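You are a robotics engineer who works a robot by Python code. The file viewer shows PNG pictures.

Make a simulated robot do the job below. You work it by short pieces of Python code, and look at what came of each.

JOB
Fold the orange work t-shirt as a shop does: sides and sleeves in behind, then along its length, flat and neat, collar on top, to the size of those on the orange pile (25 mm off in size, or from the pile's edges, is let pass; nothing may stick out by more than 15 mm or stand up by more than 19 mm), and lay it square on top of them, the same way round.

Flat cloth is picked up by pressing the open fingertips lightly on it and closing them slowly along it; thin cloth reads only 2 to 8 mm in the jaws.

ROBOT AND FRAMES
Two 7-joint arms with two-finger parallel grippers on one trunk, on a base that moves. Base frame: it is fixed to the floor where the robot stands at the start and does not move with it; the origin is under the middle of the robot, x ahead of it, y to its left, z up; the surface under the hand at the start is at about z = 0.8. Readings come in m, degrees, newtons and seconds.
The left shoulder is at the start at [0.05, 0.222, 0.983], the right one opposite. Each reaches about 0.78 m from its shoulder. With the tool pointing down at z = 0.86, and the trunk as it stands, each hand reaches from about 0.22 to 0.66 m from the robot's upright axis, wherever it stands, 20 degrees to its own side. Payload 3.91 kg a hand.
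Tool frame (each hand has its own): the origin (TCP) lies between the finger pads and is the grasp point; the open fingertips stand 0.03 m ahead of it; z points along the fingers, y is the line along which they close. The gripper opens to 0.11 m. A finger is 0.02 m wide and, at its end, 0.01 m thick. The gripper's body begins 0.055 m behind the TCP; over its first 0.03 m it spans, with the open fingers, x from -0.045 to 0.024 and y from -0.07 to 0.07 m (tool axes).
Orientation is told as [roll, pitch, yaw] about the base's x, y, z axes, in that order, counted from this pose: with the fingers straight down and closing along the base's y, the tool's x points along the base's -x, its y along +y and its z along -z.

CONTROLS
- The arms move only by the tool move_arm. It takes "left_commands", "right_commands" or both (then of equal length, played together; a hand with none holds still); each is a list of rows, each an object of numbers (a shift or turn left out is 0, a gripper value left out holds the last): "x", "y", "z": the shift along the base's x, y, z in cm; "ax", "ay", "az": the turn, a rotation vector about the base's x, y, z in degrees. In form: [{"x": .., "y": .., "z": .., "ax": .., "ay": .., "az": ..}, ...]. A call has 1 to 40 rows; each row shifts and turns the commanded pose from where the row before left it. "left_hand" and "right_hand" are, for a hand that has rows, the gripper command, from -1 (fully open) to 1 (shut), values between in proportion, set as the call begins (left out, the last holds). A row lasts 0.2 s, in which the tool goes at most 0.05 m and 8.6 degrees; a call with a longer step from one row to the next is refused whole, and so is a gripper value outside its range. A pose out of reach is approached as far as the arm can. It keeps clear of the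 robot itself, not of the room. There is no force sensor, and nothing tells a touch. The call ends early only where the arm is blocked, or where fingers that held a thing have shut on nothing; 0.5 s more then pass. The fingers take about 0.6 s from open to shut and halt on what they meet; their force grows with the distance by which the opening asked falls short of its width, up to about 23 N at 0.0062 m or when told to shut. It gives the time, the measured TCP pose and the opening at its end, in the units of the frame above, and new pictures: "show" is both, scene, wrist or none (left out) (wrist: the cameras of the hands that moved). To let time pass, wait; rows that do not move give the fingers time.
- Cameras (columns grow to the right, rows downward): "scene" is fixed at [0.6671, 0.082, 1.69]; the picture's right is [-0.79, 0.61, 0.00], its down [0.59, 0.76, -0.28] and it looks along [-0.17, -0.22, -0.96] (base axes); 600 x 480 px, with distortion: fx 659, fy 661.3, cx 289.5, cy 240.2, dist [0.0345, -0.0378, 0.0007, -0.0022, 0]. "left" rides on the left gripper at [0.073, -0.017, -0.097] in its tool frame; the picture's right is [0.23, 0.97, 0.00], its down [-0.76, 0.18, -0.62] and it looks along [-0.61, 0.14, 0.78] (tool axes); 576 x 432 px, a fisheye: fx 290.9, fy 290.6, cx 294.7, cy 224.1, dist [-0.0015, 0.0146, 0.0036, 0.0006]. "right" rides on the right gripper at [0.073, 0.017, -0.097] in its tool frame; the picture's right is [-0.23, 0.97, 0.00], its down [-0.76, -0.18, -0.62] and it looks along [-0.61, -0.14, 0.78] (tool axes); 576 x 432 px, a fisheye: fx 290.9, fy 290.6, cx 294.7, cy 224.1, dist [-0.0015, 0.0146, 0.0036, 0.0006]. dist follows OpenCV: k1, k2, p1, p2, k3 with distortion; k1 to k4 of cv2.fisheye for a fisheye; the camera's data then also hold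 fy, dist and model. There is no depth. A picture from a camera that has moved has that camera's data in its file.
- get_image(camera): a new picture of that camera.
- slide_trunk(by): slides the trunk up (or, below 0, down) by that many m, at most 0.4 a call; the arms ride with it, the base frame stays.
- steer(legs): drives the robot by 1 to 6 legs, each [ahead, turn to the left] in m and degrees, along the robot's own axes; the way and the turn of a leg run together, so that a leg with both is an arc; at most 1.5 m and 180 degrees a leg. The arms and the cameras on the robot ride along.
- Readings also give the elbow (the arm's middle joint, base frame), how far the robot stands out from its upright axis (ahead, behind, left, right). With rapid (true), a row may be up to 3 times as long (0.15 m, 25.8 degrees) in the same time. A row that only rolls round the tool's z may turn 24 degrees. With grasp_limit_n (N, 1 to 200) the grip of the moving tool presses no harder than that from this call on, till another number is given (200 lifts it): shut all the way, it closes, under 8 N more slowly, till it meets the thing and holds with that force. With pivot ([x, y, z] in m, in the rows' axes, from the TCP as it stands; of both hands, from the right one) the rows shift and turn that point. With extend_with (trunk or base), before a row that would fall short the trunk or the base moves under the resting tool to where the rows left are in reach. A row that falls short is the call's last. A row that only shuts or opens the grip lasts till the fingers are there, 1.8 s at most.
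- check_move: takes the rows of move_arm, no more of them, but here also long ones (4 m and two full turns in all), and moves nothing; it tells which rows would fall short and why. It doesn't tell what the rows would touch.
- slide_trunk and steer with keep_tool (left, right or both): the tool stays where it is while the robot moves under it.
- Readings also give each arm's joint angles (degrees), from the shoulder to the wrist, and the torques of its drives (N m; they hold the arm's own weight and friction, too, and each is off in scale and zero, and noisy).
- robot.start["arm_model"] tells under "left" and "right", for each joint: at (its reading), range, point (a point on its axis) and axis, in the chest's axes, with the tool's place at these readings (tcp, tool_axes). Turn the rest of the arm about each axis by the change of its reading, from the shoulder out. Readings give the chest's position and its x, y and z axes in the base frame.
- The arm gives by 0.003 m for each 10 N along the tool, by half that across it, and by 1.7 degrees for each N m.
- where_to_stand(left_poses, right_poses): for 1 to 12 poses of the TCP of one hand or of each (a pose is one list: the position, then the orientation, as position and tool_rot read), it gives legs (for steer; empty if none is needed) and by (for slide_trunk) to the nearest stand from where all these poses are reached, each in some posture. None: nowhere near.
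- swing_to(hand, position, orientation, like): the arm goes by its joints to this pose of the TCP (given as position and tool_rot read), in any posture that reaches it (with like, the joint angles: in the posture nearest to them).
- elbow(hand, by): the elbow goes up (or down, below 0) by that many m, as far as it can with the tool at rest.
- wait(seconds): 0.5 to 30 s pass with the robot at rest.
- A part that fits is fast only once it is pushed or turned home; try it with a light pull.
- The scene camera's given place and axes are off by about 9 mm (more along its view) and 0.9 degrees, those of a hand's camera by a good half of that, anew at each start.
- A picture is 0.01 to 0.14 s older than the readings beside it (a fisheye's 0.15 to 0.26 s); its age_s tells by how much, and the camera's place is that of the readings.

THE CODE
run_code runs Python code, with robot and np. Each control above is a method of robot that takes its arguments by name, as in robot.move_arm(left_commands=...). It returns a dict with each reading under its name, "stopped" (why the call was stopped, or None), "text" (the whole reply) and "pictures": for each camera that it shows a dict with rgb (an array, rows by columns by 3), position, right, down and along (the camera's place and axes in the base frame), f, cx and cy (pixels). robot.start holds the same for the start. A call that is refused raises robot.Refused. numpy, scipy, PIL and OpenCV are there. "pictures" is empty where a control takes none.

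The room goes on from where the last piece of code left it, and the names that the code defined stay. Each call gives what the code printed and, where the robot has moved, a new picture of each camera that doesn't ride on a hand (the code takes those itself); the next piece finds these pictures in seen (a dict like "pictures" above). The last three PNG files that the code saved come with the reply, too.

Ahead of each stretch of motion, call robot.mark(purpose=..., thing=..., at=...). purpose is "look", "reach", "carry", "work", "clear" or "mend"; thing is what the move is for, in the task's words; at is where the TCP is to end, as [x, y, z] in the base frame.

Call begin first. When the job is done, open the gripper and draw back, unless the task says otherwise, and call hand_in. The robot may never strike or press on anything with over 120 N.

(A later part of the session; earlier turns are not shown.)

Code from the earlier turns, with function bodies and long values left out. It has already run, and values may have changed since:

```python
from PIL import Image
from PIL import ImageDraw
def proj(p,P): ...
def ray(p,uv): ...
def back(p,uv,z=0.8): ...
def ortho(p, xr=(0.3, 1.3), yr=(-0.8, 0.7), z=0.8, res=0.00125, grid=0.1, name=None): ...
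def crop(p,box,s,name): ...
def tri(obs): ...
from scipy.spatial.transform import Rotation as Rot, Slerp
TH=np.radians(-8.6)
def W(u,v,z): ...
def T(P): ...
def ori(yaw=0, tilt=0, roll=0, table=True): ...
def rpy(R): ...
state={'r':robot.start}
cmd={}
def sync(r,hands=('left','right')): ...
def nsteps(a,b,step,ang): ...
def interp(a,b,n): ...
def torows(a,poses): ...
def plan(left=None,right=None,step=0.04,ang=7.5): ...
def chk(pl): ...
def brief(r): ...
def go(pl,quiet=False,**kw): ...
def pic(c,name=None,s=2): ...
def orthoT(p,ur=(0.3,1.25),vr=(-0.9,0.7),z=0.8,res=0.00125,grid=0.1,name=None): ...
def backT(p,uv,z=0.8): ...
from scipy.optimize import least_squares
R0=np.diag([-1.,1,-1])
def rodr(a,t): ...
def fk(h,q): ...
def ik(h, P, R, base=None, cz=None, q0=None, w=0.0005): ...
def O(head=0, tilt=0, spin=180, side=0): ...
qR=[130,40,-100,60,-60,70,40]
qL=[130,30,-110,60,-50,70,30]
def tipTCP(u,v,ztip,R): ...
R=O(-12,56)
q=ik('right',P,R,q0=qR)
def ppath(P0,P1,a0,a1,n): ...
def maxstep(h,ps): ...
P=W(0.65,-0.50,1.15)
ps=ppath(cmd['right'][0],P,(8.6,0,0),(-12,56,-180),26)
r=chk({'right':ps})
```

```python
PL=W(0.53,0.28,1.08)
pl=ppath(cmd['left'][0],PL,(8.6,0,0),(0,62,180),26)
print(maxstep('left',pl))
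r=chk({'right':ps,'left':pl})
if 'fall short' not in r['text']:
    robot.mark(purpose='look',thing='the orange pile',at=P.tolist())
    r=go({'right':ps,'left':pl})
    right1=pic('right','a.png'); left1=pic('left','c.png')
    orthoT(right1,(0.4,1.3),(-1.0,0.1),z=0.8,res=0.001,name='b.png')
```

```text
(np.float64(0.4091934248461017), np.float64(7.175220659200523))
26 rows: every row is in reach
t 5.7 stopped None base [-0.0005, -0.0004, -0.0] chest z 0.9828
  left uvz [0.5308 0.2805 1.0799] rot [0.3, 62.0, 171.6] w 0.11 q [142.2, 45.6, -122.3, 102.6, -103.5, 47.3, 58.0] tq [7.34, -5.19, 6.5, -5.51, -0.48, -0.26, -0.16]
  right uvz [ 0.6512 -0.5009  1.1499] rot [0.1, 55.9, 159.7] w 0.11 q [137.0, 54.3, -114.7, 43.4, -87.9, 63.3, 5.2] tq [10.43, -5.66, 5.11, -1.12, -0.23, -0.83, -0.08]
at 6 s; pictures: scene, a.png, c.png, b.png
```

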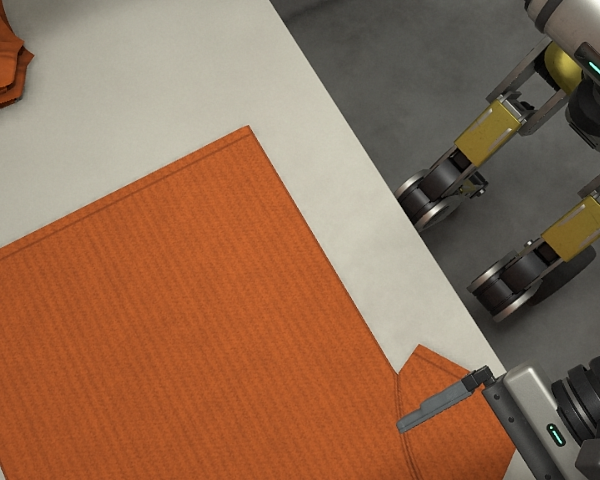

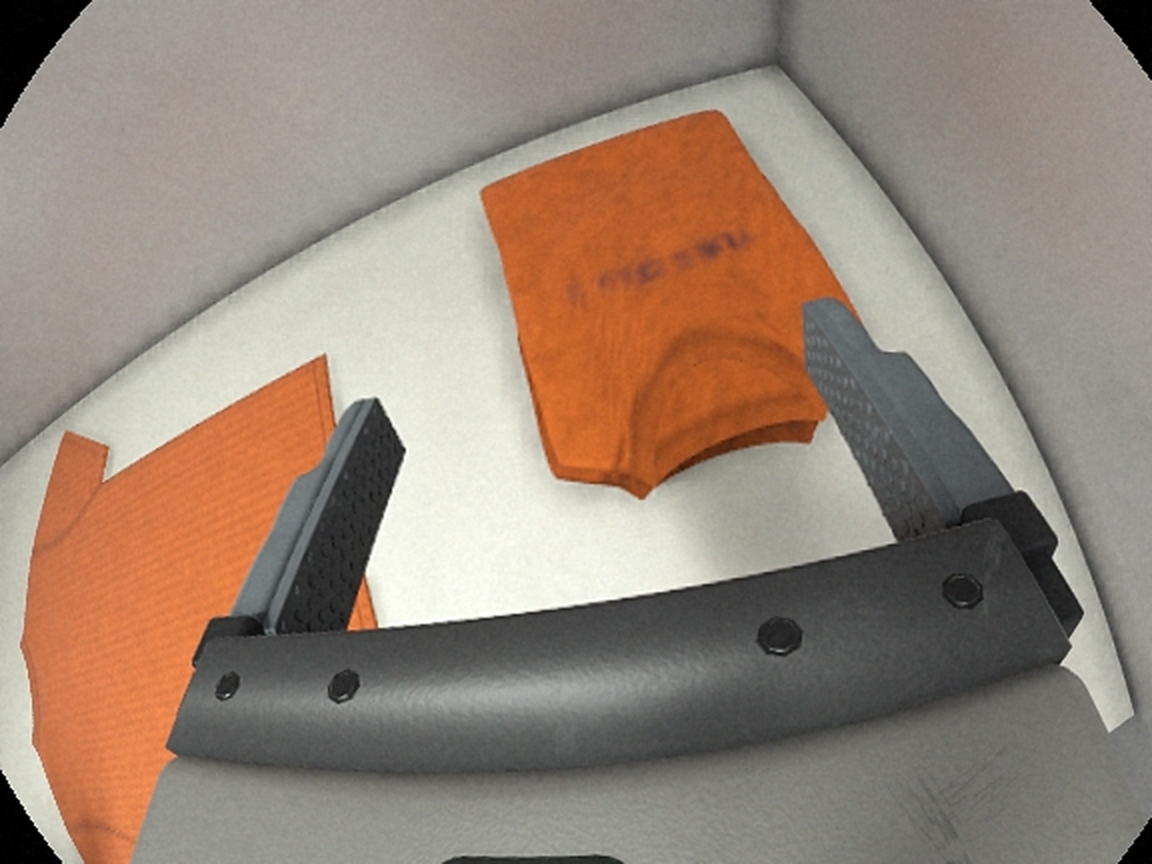

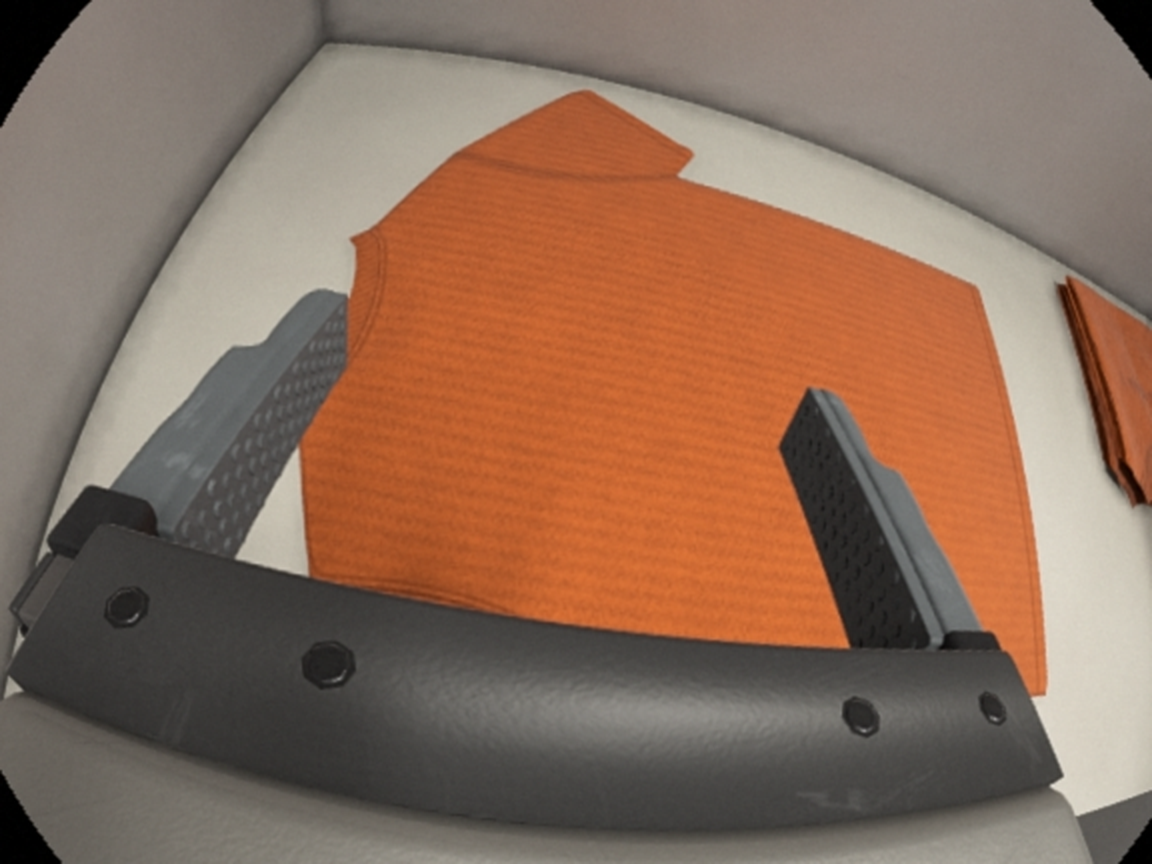

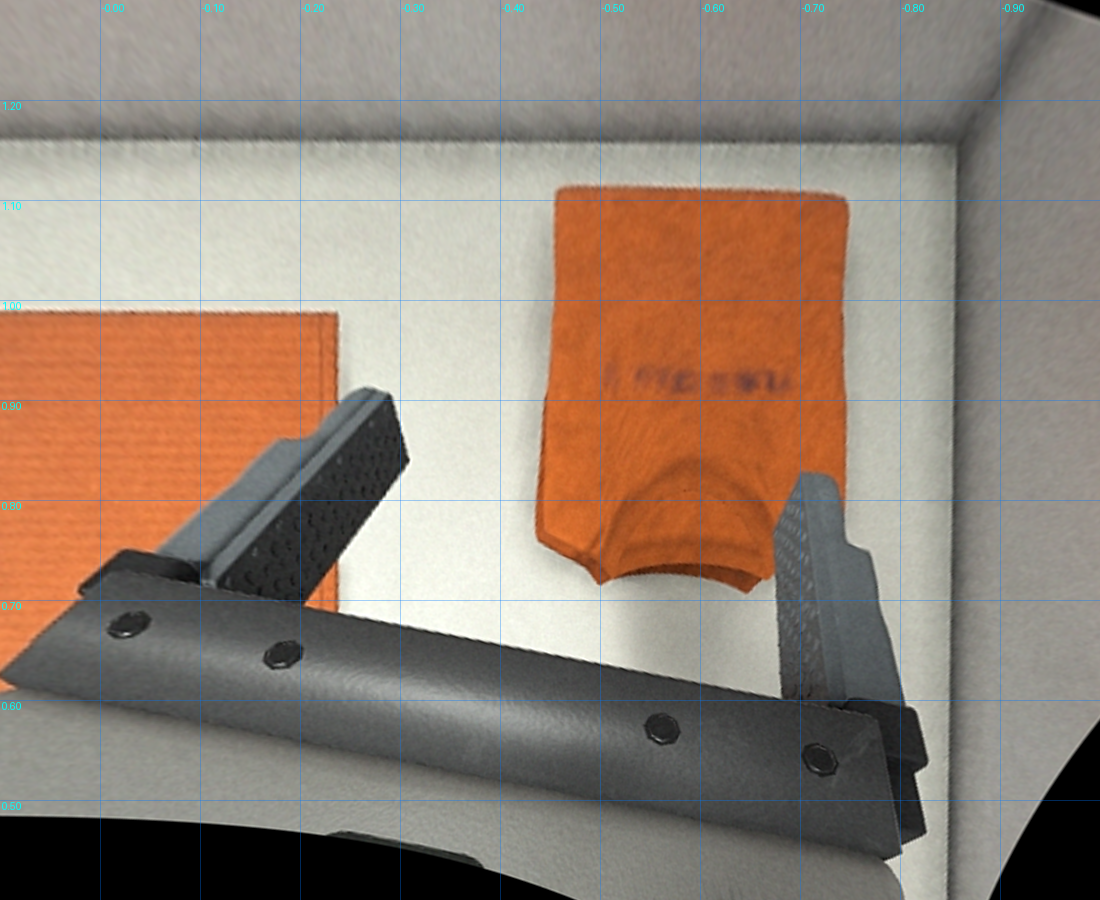

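```python
crop(left1,(510,125,576,265),7,'a.png');crop(right1,(230,45,440,260),5,'b.png')
orthoT(left1,(0.3,1.25),(-0.7,0.7),z=0.8,res=0.00125,name='c.png')
```

```text
at 6 s; pictures: a.png, b.png, c.png
```

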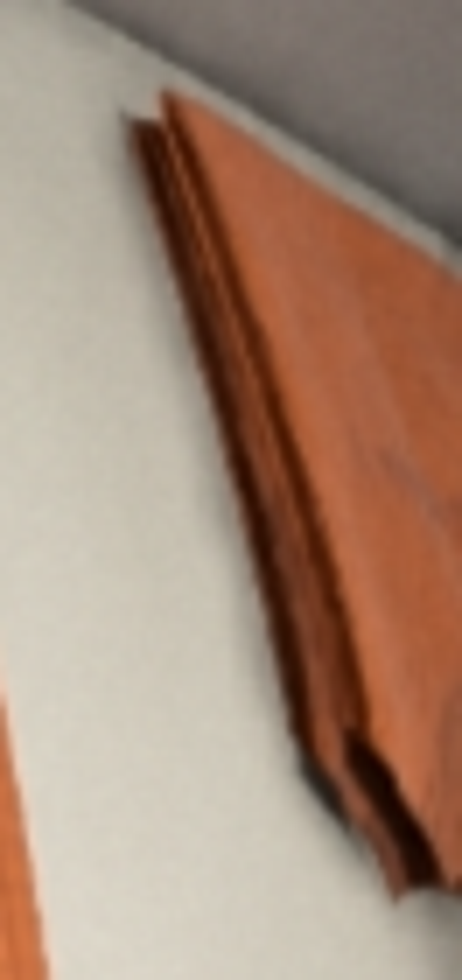

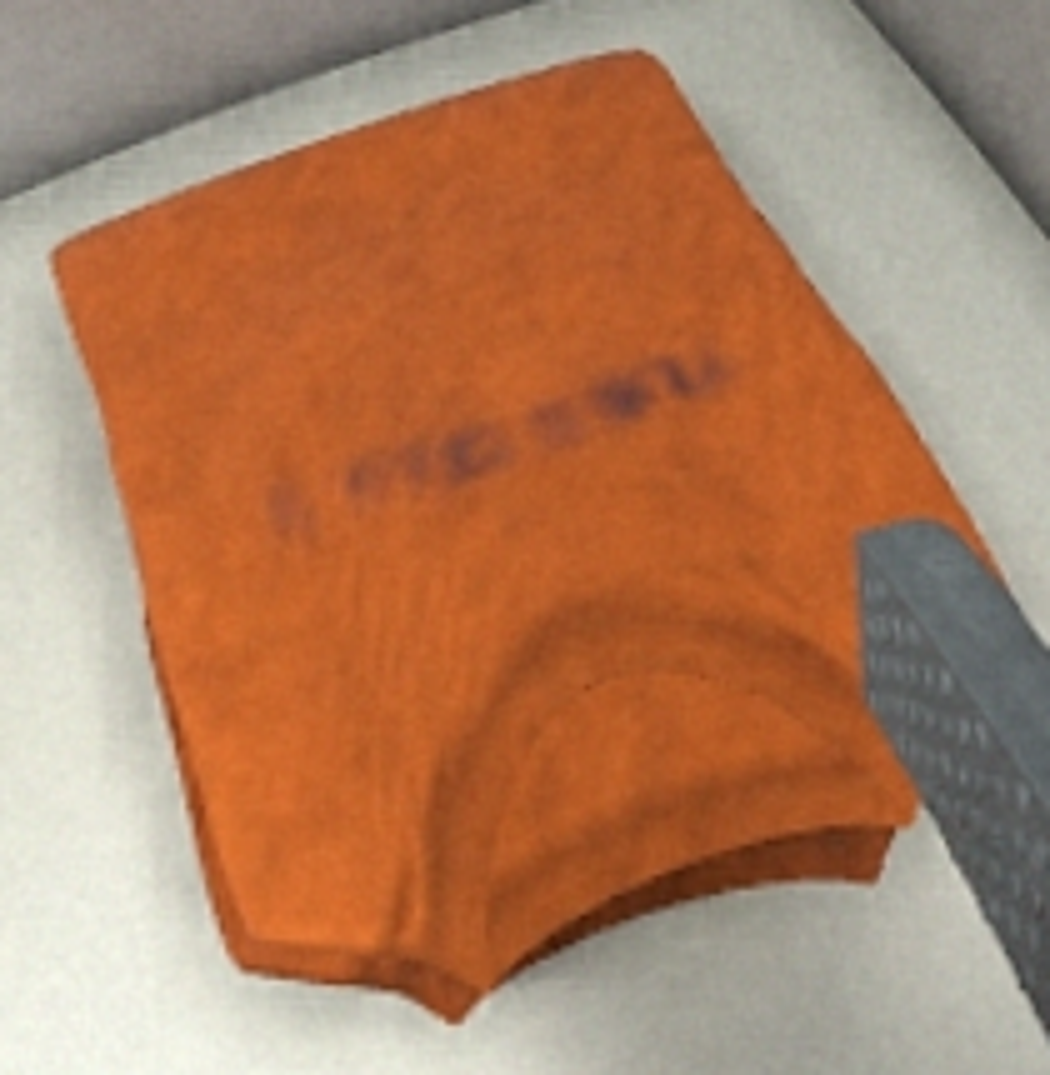

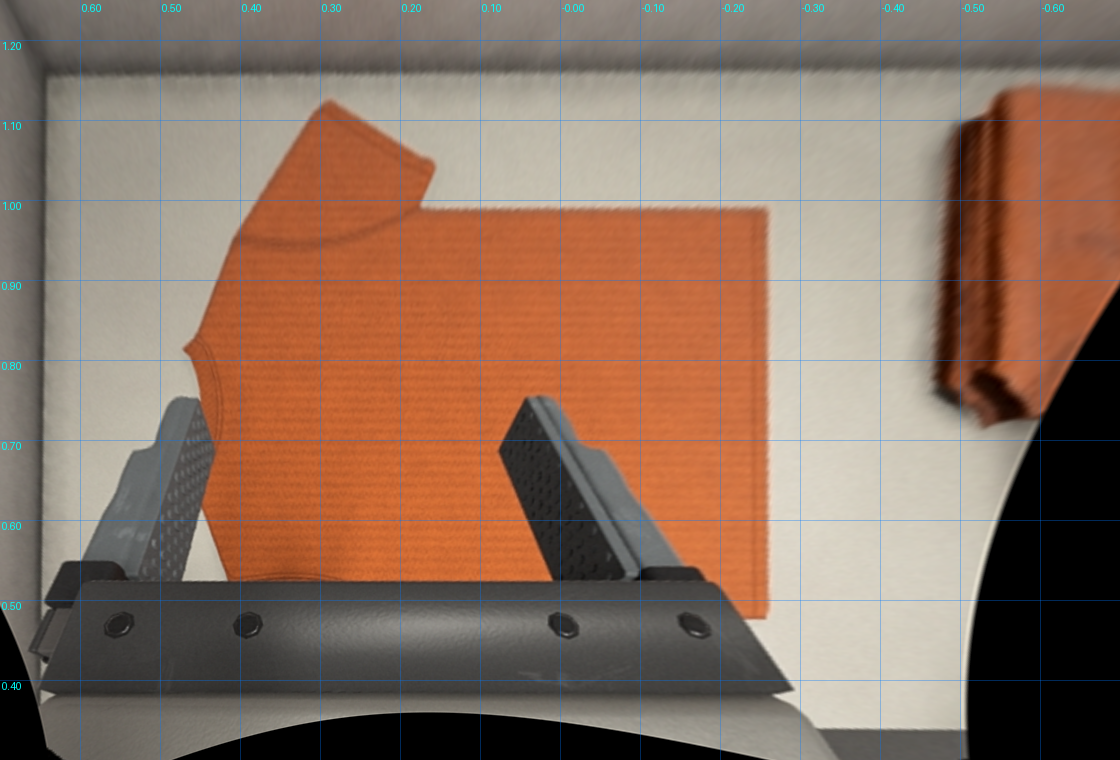

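```python
from skimage import measure if False else None
```

```text
Traceback (most recent call last):
  File "code12", line 2
    from skimage import measure if False else None
                                ^^
SyntaxError: invalid syntax
at 6 s; pictures: none, as the robot has not moved
```

```python
from scipy.ndimage import map_coordinates, gaussian_filter
def corr(p,c):
    # c: 3 rot (deg, camera axes) + 3 shift (mm, camera axes)
    M=np.stack([p['right'],p['down'],p['along']],1); U,_,Vt=np.linalg.svd(M); M=U@Vt
    M2=M@Rot.from_rotvec(np.radians(c[:3])).as_matrix()
    q=dict(p); q['position']=p['position']+M@(np.array(c[3:6])/1000); q['right'],q['down'],q['along']=M2.T; return q
def orangeness(rgb):
    a=rgb.astype(float)+1; return (a[...,0]-a[...,2])/255
def edgepts(p,A,B,z=0.8,n=14,half=9,f0=0.12,f1=0.88):
    # A->B in table coords; returns subpixel orange/table edge points
    t=np.linspace(f0,f1,n); P=np.array([W(*(np.array(A)*(1-s)+np.array(B)*s),z) for s in t])
    d=W(*(np.array(B)-np.array(A)),0)*1e-3
    uv=proj(p,P); tg=proj(p,P+d)-uv; out=[]
    rgb=p['rgb'].astype(float); og=orangeness(p['rgb'])
    for c,g in zip(uv,tg):
        if not(8<c[0]<rgb.shape[1]-8 and 8<c[1]<rgb.shape[0]-8): continue
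        nn=np.array([-g[1],g[0]])/np.linalg.norm(g); s=np.arange(-half,half+.01,0.25); xy=c+s[:,None]*nn
        o=map_coordinates(og,[xy[:,1],xy[:,0]],order=1,mode='nearest'); b=map_coordinates(rgb[...,2],[xy[:,1],xy[:,0]],order=1,mode='nearest')
        if o[:6].mean()<o[-6:].mean(): o=o[::-1];b=b[::-1];xy=xy[::-1]
        if o[:6].min()<0.35 or o[-6:].max()>0.2 or b[-6:].min()<125: continue
        m=(b[:6].mean()+b[-6:].mean())/2; i=np.argmax(b>m)
        if i<1: continue
        f=(m-b[i-1])/(b[i]-b[i-1]); out.append(xy[i-1]+(xy[i]-xy[i-1])*f)
    return np.array(out).reshape(-1,2)
V={'A':(0.488,-0.235),'B':(0.486,0.178),'C':(0.438,0.16),'D':(0.355,0.292),'E':(0.529,0.41),'F':(0.655,0.455),
   'a':(0.99,-0.24),'b':(0.99,0.176),'c':(1.045,0.157),'d':(1.125,0.29),'e':(0.955,0.405),'f':(0.832,0.452)}
segs=['AB','BC','CD','DE','EF','Aa','ab','bc','cd','de','ef']
views=[('scene',scene0),('left',left0),('right',right0),('left',left1),('right',right1)]
ci={'scene':0,'left':1,'right':2}
keys=list(V)
x=np.r_[np.zeros(18),0.8,np.array([V[k] for k in keys]).ravel()]
for it in range(2):
    Vc=dict(zip(keys,x[19:].reshape(-1,2)))
    obs=[(vi,s,edgepts(corr(p,x[6*ci[c]:6*ci[c]+6]),Vc[s[0]],Vc[s[1]],z=x[18],half=9 if it==0 else 5,n=30 if s in('AB','Aa','ab') else 8)) for vi,(c,p) in enumerate(views) for s in segs]
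    obs=[o for o in obs if len(o[2])]
    def res(x,det=False):
        Vc=dict(zip(keys,x[19:].reshape(-1,2))); out=[]
        ps_=[corr(p,x[6*ci[c]:6*ci[c]+6]) for c,p in views]
        for vi,s,uv in obs:
            p=ps_[vi]; n=np.cross(W(*Vc[s[0]],x[18])-p['position'],W(*Vc[s[1]],x[18])-p['position']); n/=np.linalg.norm(n)
            e=ray(p,uv)@n*p['f']; out.append(e/0.7)
            if det: print(vi,s,len(e),round(e.mean(),2),round(e.std(),2),end=' | ')
        out.append(x[:18]/np.r_[[.5]*3,[5]*3,[.3]*3,[3]*3,[.3]*3,[3]*3]); out.append([(x[18]-0.802)/0.01])
        out.append((x[19:]-np.array([V[k] for k in keys]).ravel())/0.02)
        return np.concatenate(out)
    s=least_squares(res,x,loss='soft_l1',x_scale=np.r_[np.ones(18),np.full(25,0.001)]); x=s.x
res(x,True); print()
print(x[:18].reshape(3,6).round(2),x[18]); print({k:v.round(4).tolist() for k,v in zip(keys,x[19:].reshape(-1,2))})
CAL={c:x[6*i:6*i+6].copy() for c,i in ci.items()}
```

```text
0 AB 30 0.0 0.13 | 0 BC 8 -0.04 0.06 | 0 CD 7 -0.01 0.05 | 0 DE 4 -0.05 0.2 | 0 Aa 25 -0.01 0.1 | 1 AB 28 -0.1 0.07 | 1 BC 8 0.03 0.08 | 1 CD 8 0.26 0.07 | 1 DE 8 -0.01 0.13 | 1 EF 8 0.2 0.18 | 1 Aa 7 0.2 0.09 | 2 AB 24 0.12 0.14 | 2 BC 7 0.02 0.12 | 2 CD 8 -0.47 0.08 | 2 DE 8 0.03 0.15 | 2 EF 8 -0.2 0.15 | 2 Aa 18 -0.07 0.2 | 3 EF 5 -0.19 0.18 | 3 Aa 30 0.07 0.2 | 3 ab 30 0.06 0.39 | 3 bc 7 -0.07 0.06 | 3 cd 8 -0.18 0.11 | 3 de 8 -0.11 0.1 | 3 ef 8 -0.08 0.05 | 4 DE 1 0.37 0.0 | 4 EF 8 0.18 0.12 | 4 Aa 5 -0.03 0.08 | 4 ab 30 -0.02 0.29 | 4 bc 6 0.23 0.17 | 4 cd 8 0.14 0.08 | 4 de 8 0.3 0.09 | 4 ef 8 0.34 0.1 | 
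[[ 0.14 -0.36  0.13  1.49 -3.44 -1.67]
 [ 1.02 -0.1  -0.17  2.26  3.15 13.68]
 [-0.13 -0.05  0.59  0.25  1.76 -0.08]] 0.8046656020035922
{'A': [0.4878, -0.2374], 'B': [0.4887, 0.1789], 'C': [0.4416, 0.1583], 'D': [0.3541, 0.2995], 'E': [0.5255, 0.405], 'F': [0.6559, 0.4525], 'a': [0.9855, -0.2417], 'b': [0.9892, 0.179], 'c': [1.0403, 0.1574], 'd': [1.1283, 0.2963], 'e': [0.9516, 0.4053], 'f': [0.8308, 0.4487]}
at 6 s; pictures: none, as the robot has not moved
```

```python
def C(c,p): return corr(p,CAL[c])
S0=C('scene',scene0);L1=C('left',left1);R1=C('right',right1);Rr0=C('right',right0);L0=C('left',left0)
def cp(X,Y,box,s): return (box[0]+(X+.5)/s-.5,box[1]+(Y+.5)/s-.5)
l=lambda X,Y:cp(X,Y,(510,125),7); r_=lambda X,Y:cp(X,Y,(230,45),5); s_=lambda X,Y:cp(X,Y,(0,0),8); r0=lambda X,Y:cp(X,Y,(50,270),9)
for nm,ob in [('top far left',[(L1,l(167,88)),(R1,r_(52,252))]),
 ('top near left',[(L1,l(358,728)),(R1,r_(248,940)),(S0,s_(110,660))]),
 ('top collar tip L',[(R1,r_(470,995)),(S0,s_(197,332))]),
 ('low collar tip L',[(L1,l(397,900)),(R1,r_(458,1024)),(S0,s_(277,445))]),
 ('low near left',[(R1,r_(238,966)),(S0,s_(168,768))]),
 ('top collar tip R',[(R1,r_(915,822)),(Rr0,r0(268,235))]),
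 ('low collar tip R',[(R1,r_(878,882)),(Rr0,r0(315,175))])]:
    X,e=tri(ob); print(nm,T(X).round(4),e)
orthoT(R1,(0.65,1.2),(-0.87,-0.35),z=0.84,res=0.0005,grid=0.05,name='a.png')
print(backT(L1,[(175.5,119)],0.804),backT(L0,[(335.2,254.2),(301.2,302.2)],0.804))
```

```text
top far left [ 1.0762 -0.4611  0.8345] [array([-0.3,  1.7]), array([-1.4, -2. ])]
top near left [ 0.7612 -0.446   0.8327] [array([1.4, 3.4]), array([-1.6, -3.2]), array([-1. ,  3.3])]
top collar tip L [ 0.7149 -0.5058  0.831 ] [array([-0.3, -1.7]), array([ 1.8, -0.2])]
low collar tip L [ 0.7157 -0.4972  0.8057] [array([0.1, 1.6]), array([-1.5, -2.4]), array([ 0.2, -0.2])]
low near left [ 0.7575 -0.4381  0.8126] [array([-0.3, -1.5]), array([ 1.8, -0.2])]
top collar tip R [ 0.7126 -0.6569  0.8238] [array([-1.5, -0.8]), array([-0.9, -0.6])]
low collar tip R [ 0.7034 -0.6407  0.8082] [array([-2., -1.]), array([-1.2, -0.7])]
[[0.81221178 0.46344858 0.804     ]] [[0.65973013 0.46240794 0.804     ]
 [0.80846909 0.46069749 0.804     ]]
at 6 s; pictures: a.png
```

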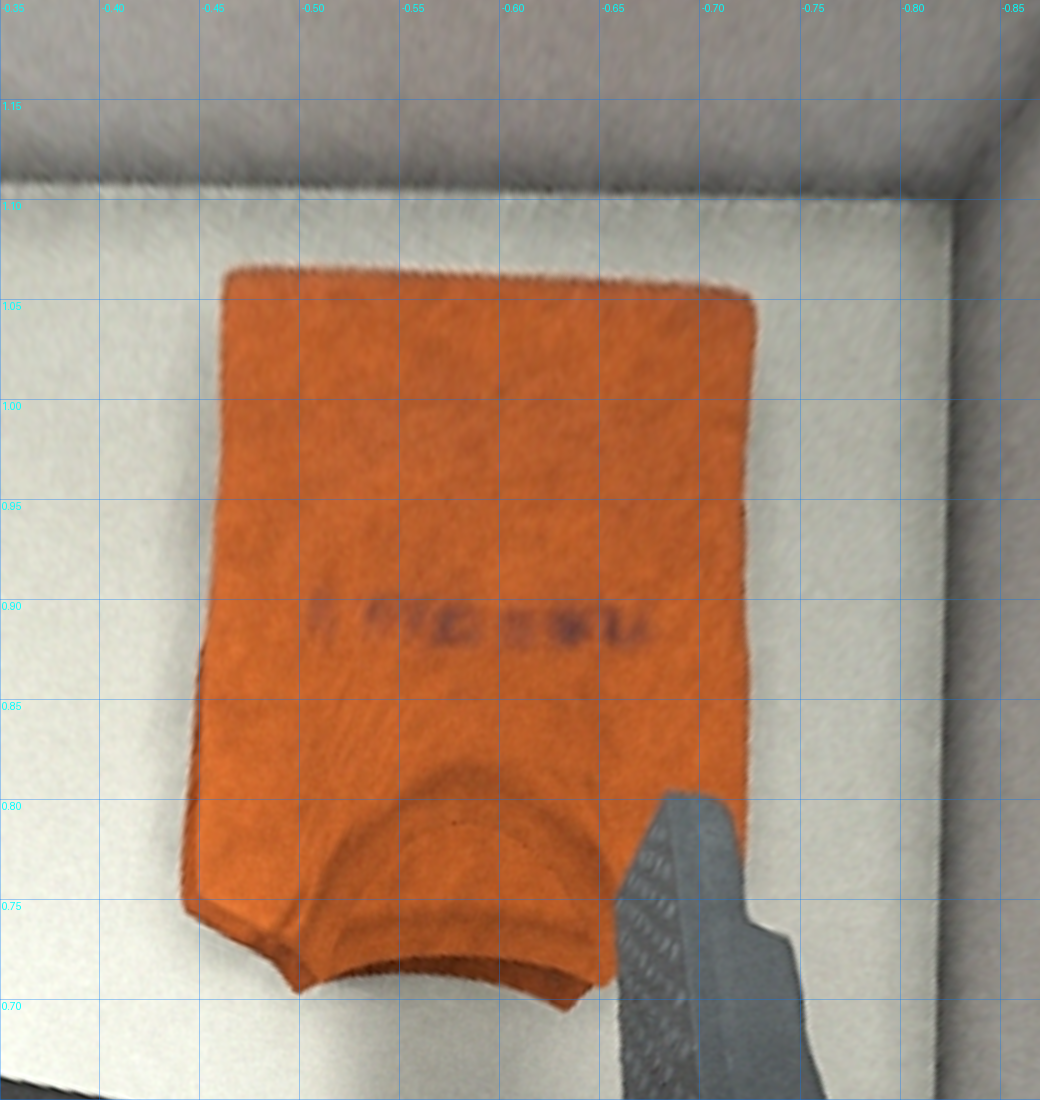

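```python
def axes(R): return R.as_matrix()@R0
def CP(u,v,z,R,w=0.0):
    # TCP so that the lowest fingertip corner (mid between the fingers in the plane) is at (u,v,z)
    A=axes(R); sx=-np.sign(A[2,0])*min(1,abs(A[2,0])/0.1)
    off=0.03*A[:,2]+0.01*sx*A[:,0]
    return (W(u,v,z)-off,R)
def gv(w): return float(np.clip(1-2*w/0.11,-1,1))
RL=O(31.8,35);RR=O(0,35)
gL=np.array([0.388,0.2675]);gR=np.array([0.500,-0.194])
pl=plan(left=[CP(*gL,0.87,RL),CP(*gL,0.825,RL)],right=[CP(*gR,0.87,RR),CP(*gR,0.825,RR)],step=[0.045,0.025])
chk(pl)
for h in pl: 
    q=ik(h,*pl[h][-1]); print(q,fk(h,q[0])[2][3].round(2))
```

```text
12 rows: every row is in reach
(array([ 135.,   40., -133.,  132., -107.,   71.,  112.]), 0.0, 0.0) [0.23 0.4  0.16]
(array([ 129.,   61., -129.,  126., -113.,   65.,   78.]), 0.0, 0.0) [ 0.18 -0.47  0.09]
at 6 s; pictures: scene
```

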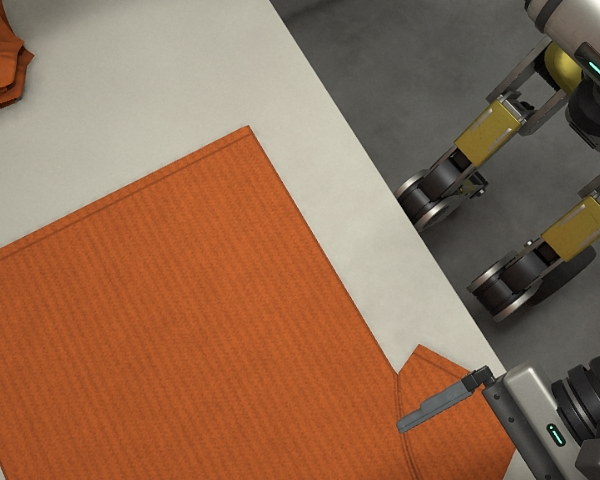

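```python
pl=plan(left=[CP(*gL,0.87,RL),CP(*gL,0.815,RL)],right=[CP(*gR,0.87,RR),CP(*gR,0.815,RR)],step=[0.04,0.02])
robot.mark(purpose='reach',thing='near sleeve and hem corner of the t-shirt',at=pl['left'][-1][0].tolist())
r=go(pl,left_hand=gv(0.05),right_hand=gv(0.05))
print(r['text'])
l2=pic('left','a.png');r2=pic('right','b.png');s2=pic('scene','c.png')
```

```text
t 8.9 stopped None base [-0.0005, -0.0004, -0.0] chest z 0.9833
  left uvz [0.3808 0.2639 0.8452] rot [-0.2, 35.1, -157.0] w 0.0497 q [127.3, 43.6, -126.7, 132.4, -111.0, 76.6, 111.8] tq [7.04, -3.15, 5.33, -2.53, -0.4, 0.37, -0.09]
  right uvz [ 0.493  -0.1942  0.845 ] rot [0.0, 34.9, 171.3] w 0.0497 q [123.9, 62.1, -125.2, 125.8, -115.2, 66.5, 77.7] tq [8.65, -2.0, 6.38, -1.3, -0.64, -0.22, -0.07]
time_s: 8.9
left_position: [0.416, 0.204, 0.8452]
left_tool_rot: [-0.2, 35.1, -157.0]
left_width: 0.0497
left_joint angles: [127.3, 43.6, -126.7, 132.4, -111.0, 76.6, 111.8]
left_joint torques: [7.04, -3.15, 5.33, -2.53, -0.4, 0.37, -0.09]
left_elbow: [0.238, 0.416, 1.111]
right_position: [0.4584, -0.2657, 0.845]
right_tool_rot: [0.0, 34.9, 171.3]
right_width: 0.0497
right_joint angles: [123.9, 62.1, -125.2, 125.8, -115.2, 66.5, 77.7]
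right_joint torques: [8.65, -2.0, 6.38, -1.3, -0.64, -0.22, -0.07]
right_elbow: [0.184, -0.478, 1.059]
left joints allow a turn about the tool's z of: [290.0, -60.0]
right joints allow a turn about the tool's z of: [100.0, -250.0]
trunk travel left (down, up): [-0.225, 0.258]
robot x, y, heading: [-0.0005, -0.0004, -0.0]
stands out: [0.49, 0.29, 0.49, 0.55]
chest position: [0.0001, 0.0001, 0.9833]
chest axes: [[1.0, 0.0, -0.0001], [0.0, 1.0, -0.0001], [0.0001, 0.0001, 1.0]]
at 9 s; pictures: scene, a.png, b.png, c.png
```

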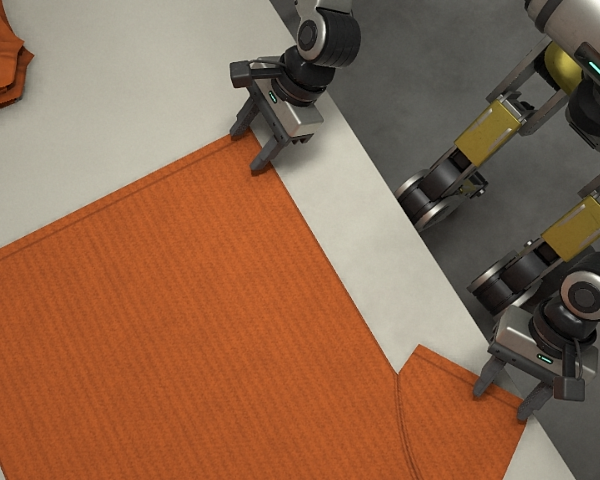

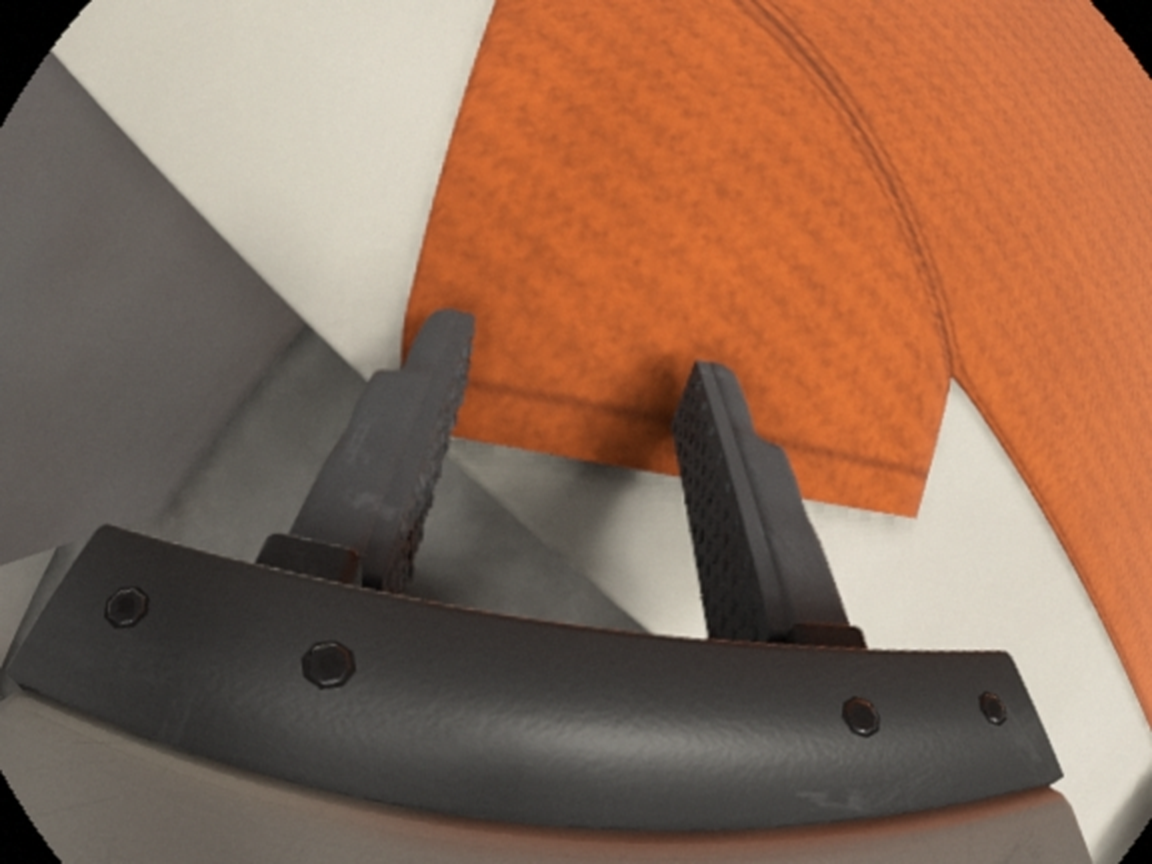

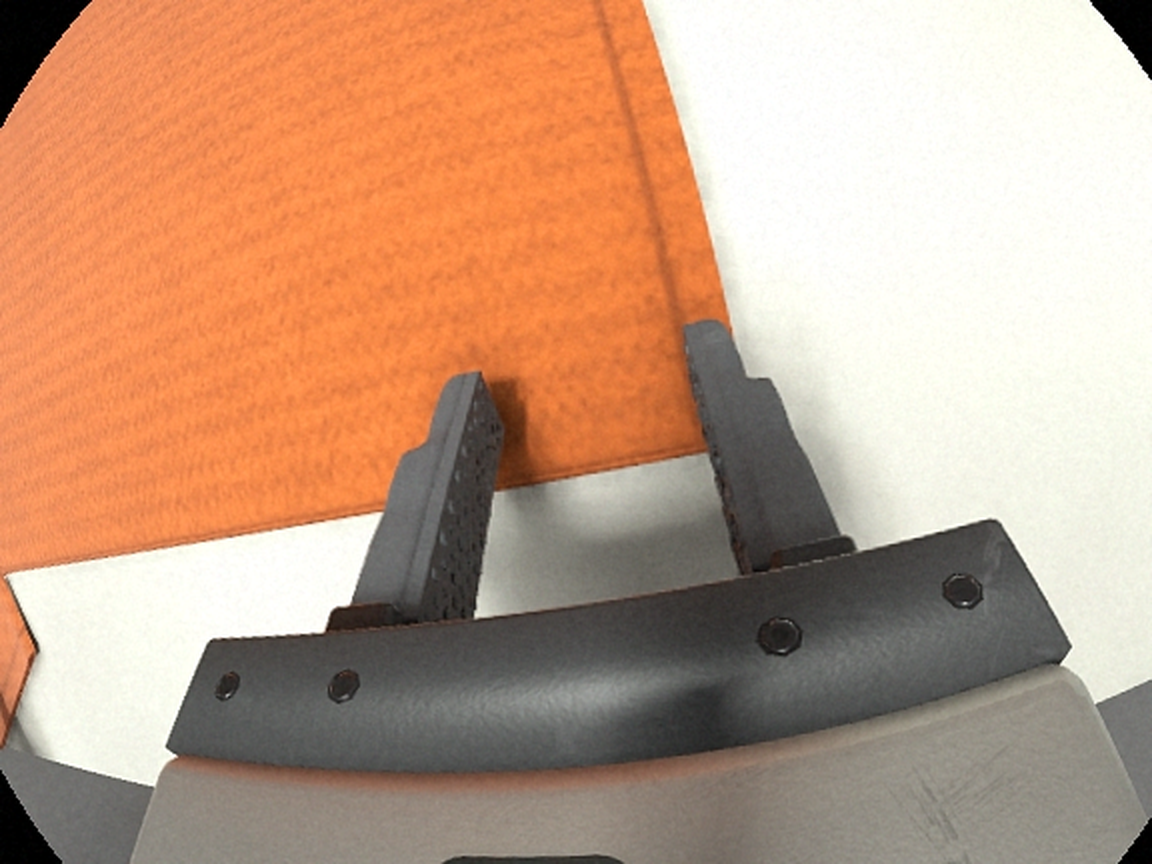

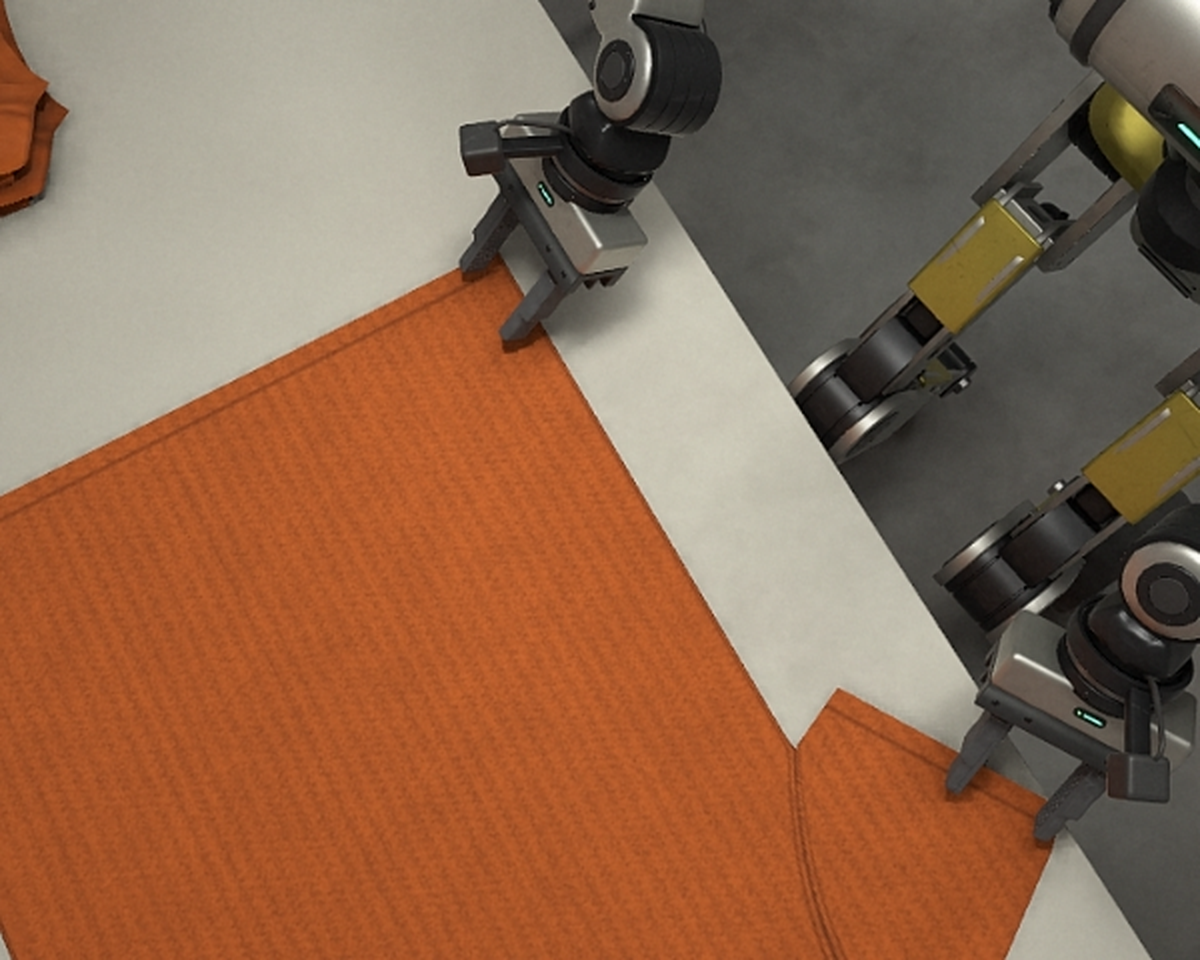

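```python
views=[('scene',scene0),('left',left0),('right',right0),('left',left1),('right',right1),('left',l2),('right',r2)]
for it in range(2):
    Vc=dict(zip(keys,x[19:].reshape(-1,2)))
    obs=[(vi,s,edgepts(corr(p,x[6*ci[c]:6*ci[c]+6]),Vc[s[0]],Vc[s[1]],z=x[18],half=(14 if vi>4 else 9) if it==0 else 5,n=30 if s in('AB','Aa','ab') else 10,f0=0.05 if vi>4 else .12,f1=0.95 if vi>4 else .88)) for vi,(c,p) in enumerate(views) for s in segs]
    obs=[o for o in obs if len(o[2])]
    s=least_squares(res,x,loss='soft_l1',x_scale=np.r_[np.ones(18),np.full(25,0.001)]); x=s.x
res(x,True); print()
print(x[:18].reshape(3,6).round(2),x[18]); print({k:v.round(4).tolist() for k,v in zip(keys,x[19:].reshape(-1,2))})
CAL={c:x[6*i:6*i+6].copy() for c,i in ci.items()}
def fingers(h,r=None):
    r=r or state['r']; P=np.array(r[h+'_position']); A=axes(Rot.from_euler('xyz',r[h+'_tool_rot'],degrees=True)); w=r[h+'_width']
    return np.array([P+A@np.array([sx*0.01,sy*(w/2+t),0.03]) for sy in(-1,1) for sx,t in((-1,0),(1,0),(1,.01),(-1,.01))])
def overlay(p,pts,name,s=2,box=None):
    I=Image.fromarray(p['rgb']).resize((p['rgb'].shape[1]*s,p['rgb'].shape[0]*s),Image.LANCZOS); D=ImageDraw.Draw(I)
    for u,v in (proj(p,pts)+.5)*s-.5: D.ellipse([u-2,v-2,u+2,v+2],fill=(0,255,0))
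    if box: I=I.crop([b*s for b in box])
    I.save(name)
overlay(C('left',l2),fingers('left'),'a.png',4,(170,120,420,290));overlay(C('right',r2),fingers('right'),'b.png',4,(170,120,420,290))
```

```text
0 AB 30 -0.01 0.15 | 0 BC 10 -0.1 0.14 | 0 CD 9 0.03 0.29 | 0 DE 4 -0.12 0.13 | 0 Aa 25 -0.02 0.22 | 1 AB 28 -0.01 0.08 | 1 BC 10 -0.3 0.06 | 1 CD 10 -0.16 0.36 | 1 DE 10 -0.63 0.38 | 1 EF 10 0.26 0.33 | 1 Aa 8 0.6 0.15 | 2 AB 24 0.28 0.16 | 2 BC 9 0.19 0.15 | 2 CD 10 -0.53 0.12 | 2 DE 10 -0.08 0.15 | 2 EF 10 -0.02 0.27 | 2 Aa 18 -0.29 0.34 | 3 EF 6 -0.43 0.15 | 3 Aa 30 0.39 0.09 | 3 ab 30 -0.03 0.36 | 3 bc 9 -0.04 0.04 | 3 cd 10 -0.08 0.1 | 3 de 10 -0.13 0.09 | 3 ef 10 -0.08 0.07 | 4 EF 10 0.07 0.1 | 4 Aa 5 0.34 0.29 | 4 ab 30 0.05 0.28 | 4 bc 7 0.17 0.18 | 4 cd 10 0.05 0.08 | 4 de 10 0.34 0.1 | 4 ef 10 0.39 0.15 | 5 AB 17 -0.37 0.26 | 5 BC 9 0.2 0.22 | 5 CD 3 1.13 0.22 | 5 DE 5 0.6 0.18 | 6 AB 24 0.03 0.13 | 6 Aa 7 -0.29 0.58 | 
[[  0.02  -0.67   0.26  13.8  -12.21  -8.47]
 [  1.08  -0.14  -0.11   4.59   6.16  -1.42]
 [ -0.26  -0.11   0.56   1.19   2.33 -13.14]] 0.8169914965347729
{'A': [0.4798, -0.2356], 'B': [0.4808, 0.1787], 'C': [0.4351, 0.1581], 'D': [0.3468, 0.2973], 'E': [0.5187, 0.405], 'F': [0.6551, 0.4548], 'a': [0.9785, -0.2429], 'b': [0.9824, 0.1784], 'c': [1.0331, 0.1566], 'd': [1.1219, 0.2958], 'e': [0.9472, 0.4042], 'f': [0.8301, 0.4466]}
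at 9 s; pictures: a.png, b.png
```

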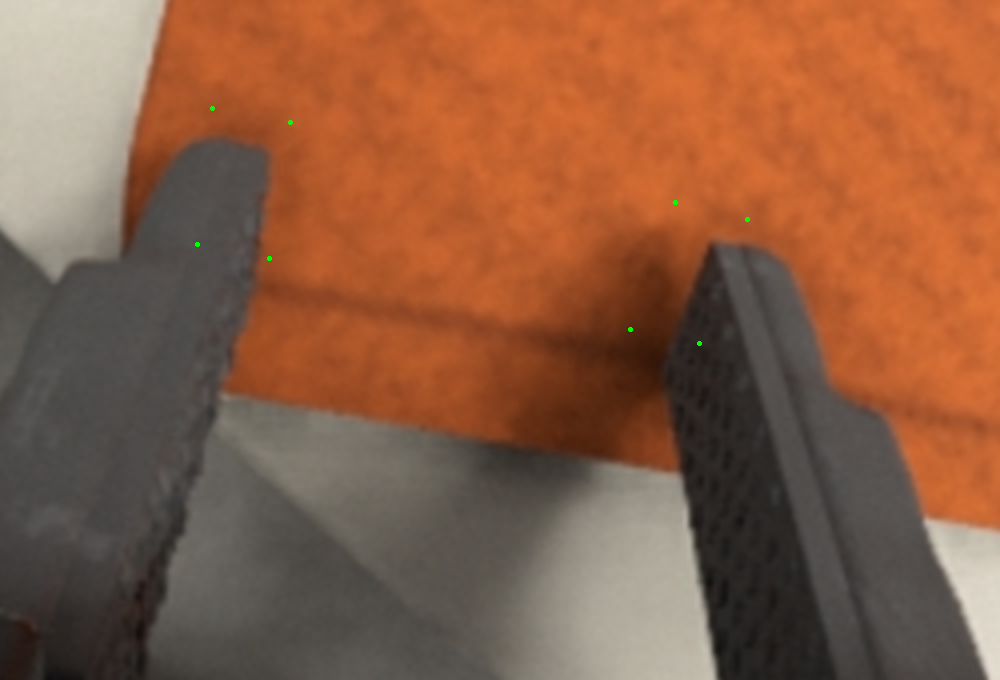

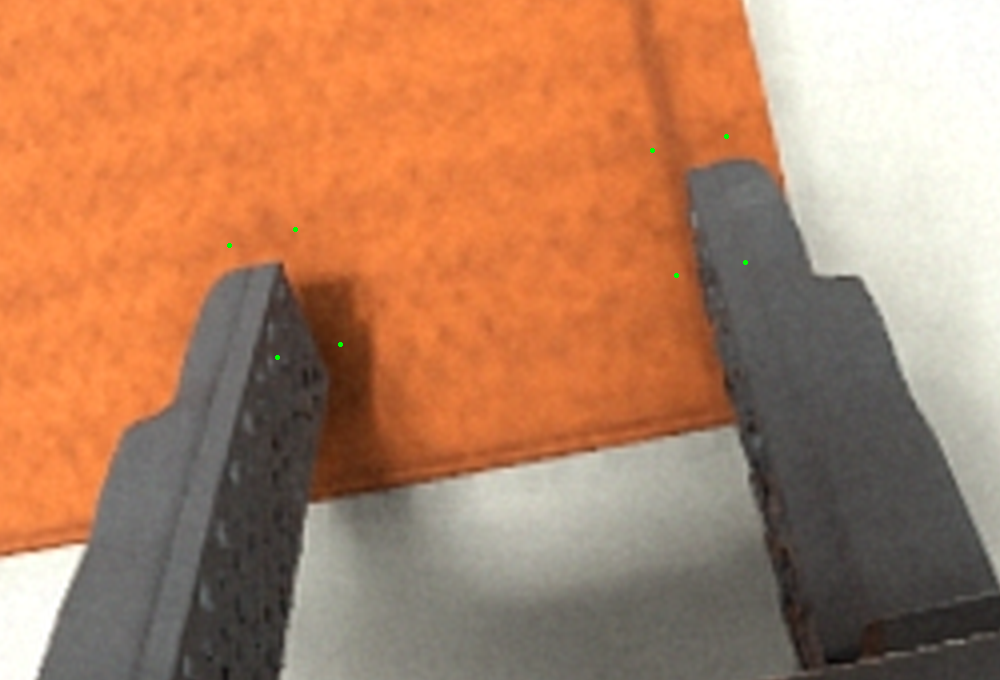

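```python
FO={'left':[(0.0497,1,-1,236.6,157.1),(0.0497,1,1,348.4,179.9),(0.0497,-1,1,335.9,212.6),(0.11,1,-1,173.2,146.7),(0.11,-1,-1,172.7,183.7),(0.11,1,1,404.2,193.7),(0.11,-1,1,389.2,222.7)],
 'right':[(0.0497,1,-1,239.9,185.1),(0.0497,-1,-1,251.4,214.1),(0.0497,1,1,341.4,162.4),(0.11,1,-1,187.7,199.2),(0.11,-1,-1,202.2,224.7),(0.11,1,1,401.7,150.7),(0.11,-1,1,402.2,183.2)]}
rr=state['r']; camT={}
for h,p in (('left',l2),('right',r2)):
    P=np.array(rr[h+'_position']); A=axes(Rot.from_euler('xyz',rr[h+'_tool_rot'],degrees=True))
    q=dict(p); q['position']=A.T@(p['position']-P)
    for k in('right','down','along'): q[k]=A.T@p[k]
    camT[h]=q; print(h,q['position'].round(4),q['along'].round(3))
def res2(y,det=False):
    x=y[:43]; g=y[43:]
    Vc=dict(zip(keys,x[19:].reshape(-1,2))); out=[]
    ps_=[corr(p,x[6*ci[c]:6*ci[c]+6]) for c,p in views]
    for vi,s,uv in obs:
        p=ps_[vi]; n=np.cross(W(*Vc[s[0]],x[18])-p['position'],W(*Vc[s[1]],x[18])-p['position']); n/=np.linalg.norm(n)
        e=ray(p,uv)@n*p['f']; out.append(e/(1.6 if vi>4 else 0.7)/np.sqrt(len(e)/2))
        if det: print(vi,s,round(e.mean(),1),end=' | ')
    for h in FO:
        q=corr(camT[h],x[6*ci[h]:6*ci[h]+6])
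        for w,sx,sy,u,v in FO[h]:
            e=proj(q,[sx*(0.01+g[0]/1e3),sy*(w/2+g[1]/1e3),0.03+g[2]/1e3])-[u,v]; out.append(e/0.7)
            if det: print(h,e.round(1),end=' ')
    out.append(x[:18]/np.r_[[.5]*3,[5]*3,[.35]*3,[3]*3,[.35]*3,[3]*3]); out.append([(x[18]-0.802)/0.01]); out.append(g/1.0)
    out.append((x[19:]-np.array([V[k] for k in keys]).ravel())/0.02)
    return np.concatenate(out)
s=least_squares(res2,np.r_[x,0,0,0],x_scale=np.r_[np.ones(18),np.full(25,0.001),1,1,1]); y=s.x; x=y[:43]
res2(y,True); print()
print(x[:18].reshape(3,6).round(2),x[18],y[43:], np.sqrt(np.linalg.inv(s.jac.T@s.jac)[18,18])); print({k:v.round(4).tolist() for k,v in zip(keys,x[19:].reshape(-1,2))})
CAL={c:x[6*i:6*i+6].copy() for c,i in ci.items()}
```

```text
left [ 0.073  -0.0174 -0.098 ] [-0.606  0.143  0.782]
right [ 0.0734  0.0176 -0.0973] [-0.606 -0.141  0.783]
0 AB 0.0 | 0 BC -0.0 | 0 CD 0.0 | 0 DE -0.0 | 0 Aa -0.0 | 1 AB -0.5 | 1 BC -0.2 | 1 CD -0.1 | 1 DE 0.2 | 1 EF 0.2 | 1 Aa 0.2 | 2 AB 0.6 | 2 BC -0.3 | 2 CD -0.4 | 2 DE -0.1 | 2 EF -0.7 | 2 Aa 0.1 | 3 EF 0.1 | 3 Aa 1.2 | 3 ab -0.4 | 3 bc 0.0 | 3 cd -0.3 | 3 de -0.1 | 3 ef -0.1 | 4 EF 0.4 | 4 Aa 0.1 | 4 ab 0.4 | 4 bc -0.1 | 4 cd 0.2 | 4 de 0.4 | 4 ef 0.3 | 5 AB -1.2 | 5 BC 1.7 | 5 CD 1.0 | 5 DE -0.2 | 6 AB 0.5 | 6 Aa -1.5 | left [0.  0.3] left [-0.3  0.1] left [-0.  -0.2] left [0.  0.4] left [ 0.2 -1.1] left [-0.3 -0.3] left [-0.1  0.4] right [-0.7 -0.3] right [-0.2  0.1] right [ 0.4 -0. ] right [ 0.  -1.5] right [-0.2  0.1] right [-0.5  0.7] right [0.4 0.8] 
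[[ 0.26 -0.06  0.28  0.8  -2.59 -0.2 ]
 [ 0.68 -0.09  0.17  2.95 -0.47 10.61]
 [-0.24  0.12  0.72 -0.66 -1.93 -1.11]] 0.8043092170097411 [-0.42039605  1.20940131 -1.83641861] 0.0011458442953163278
{'A': [0.4836, -0.2341], 'B': [0.4848, 0.1796], 'C': [0.439, 0.1597], 'D': [0.3507, 0.3005], 'E': [0.522, 0.4051], 'F': [0.6554, 0.454], 'a': [0.9876, -0.2441], 'b': [0.992, 0.176], 'c': [1.0427, 0.1543], 'd': [1.1316, 0.293], 'e': [0.956, 0.404], 'f': [0.8313, 0.4502]}
at 9 s; pictures: none, as the robot has not moved
```

```python
def jac(h,q):
    J=[]
    p0,R0_,_=fk(h,q)
    for i in range(7):
        qq=np.array(q,float); qq[i]+=0.01; p,Rm,_=fk(h,qq); J.append((p-p0)/np.radians(0.01))
    return np.array(J)
def force(h,r,r0):
    J=jac(h,r[h+'_joint angles']); dt=np.array(r[h+'_joint torques'])-np.array(r0[h+'_joint torques'])
    return -np.linalg.lstsq(J,dt,rcond=None)[0]
def report(r,r0=None,hands=('left','right')):
    for h in hands:
        e=T(np.array(r[h+'_position'])-cmd[h][0])*1000
        print(h,'err mm',e.round(1),'w',r[h+'_width'],'F',force(h,r,r0).round(1) if r0 else '',end='   ')
    print()
gL=np.array([0.386,0.268]);gR=np.array([0.497,-0.191])
rA=go(plan(left=[CP(*gL,0.806,RL)],right=[CP(*gR,0.806,RR)],step=0.005),quiet=True); report(rA)
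for z in (0.802,0.7995):
    r=go(plan(left=[CP(*gL,z,RL)],right=[CP(*gR,z,RR)],step=0.004),quiet=True); report(r,rA)
l3=pic('left');r3=pic('right')
crop(l3,(170,100,420,290),4,'a.png');crop(r3,(170,100,420,290),4,'b.png')
```

```text
left err mm [0.3 0.8 0.3] w 0.0497 F    right err mm [ 2.1 -0.7  0.2] w 0.0497 F    
left err mm [0.4 0.9 0.6] w 0.0497 F [-0.5  1.4  1.6]   right err mm [ 1.7 -0.4  0.5] w 0.0497 F [ 1.  -0.5  1.2]   
left err mm [0.4 0.8 2.4] w 0.0497 F [0.5 2.  5.8]   right err mm [ 1.6 -0.3  2. ] w 0.0497 F [ 1.7 -0.8  3.6]
at 11 s; pictures: scene, a.png, b.png
```

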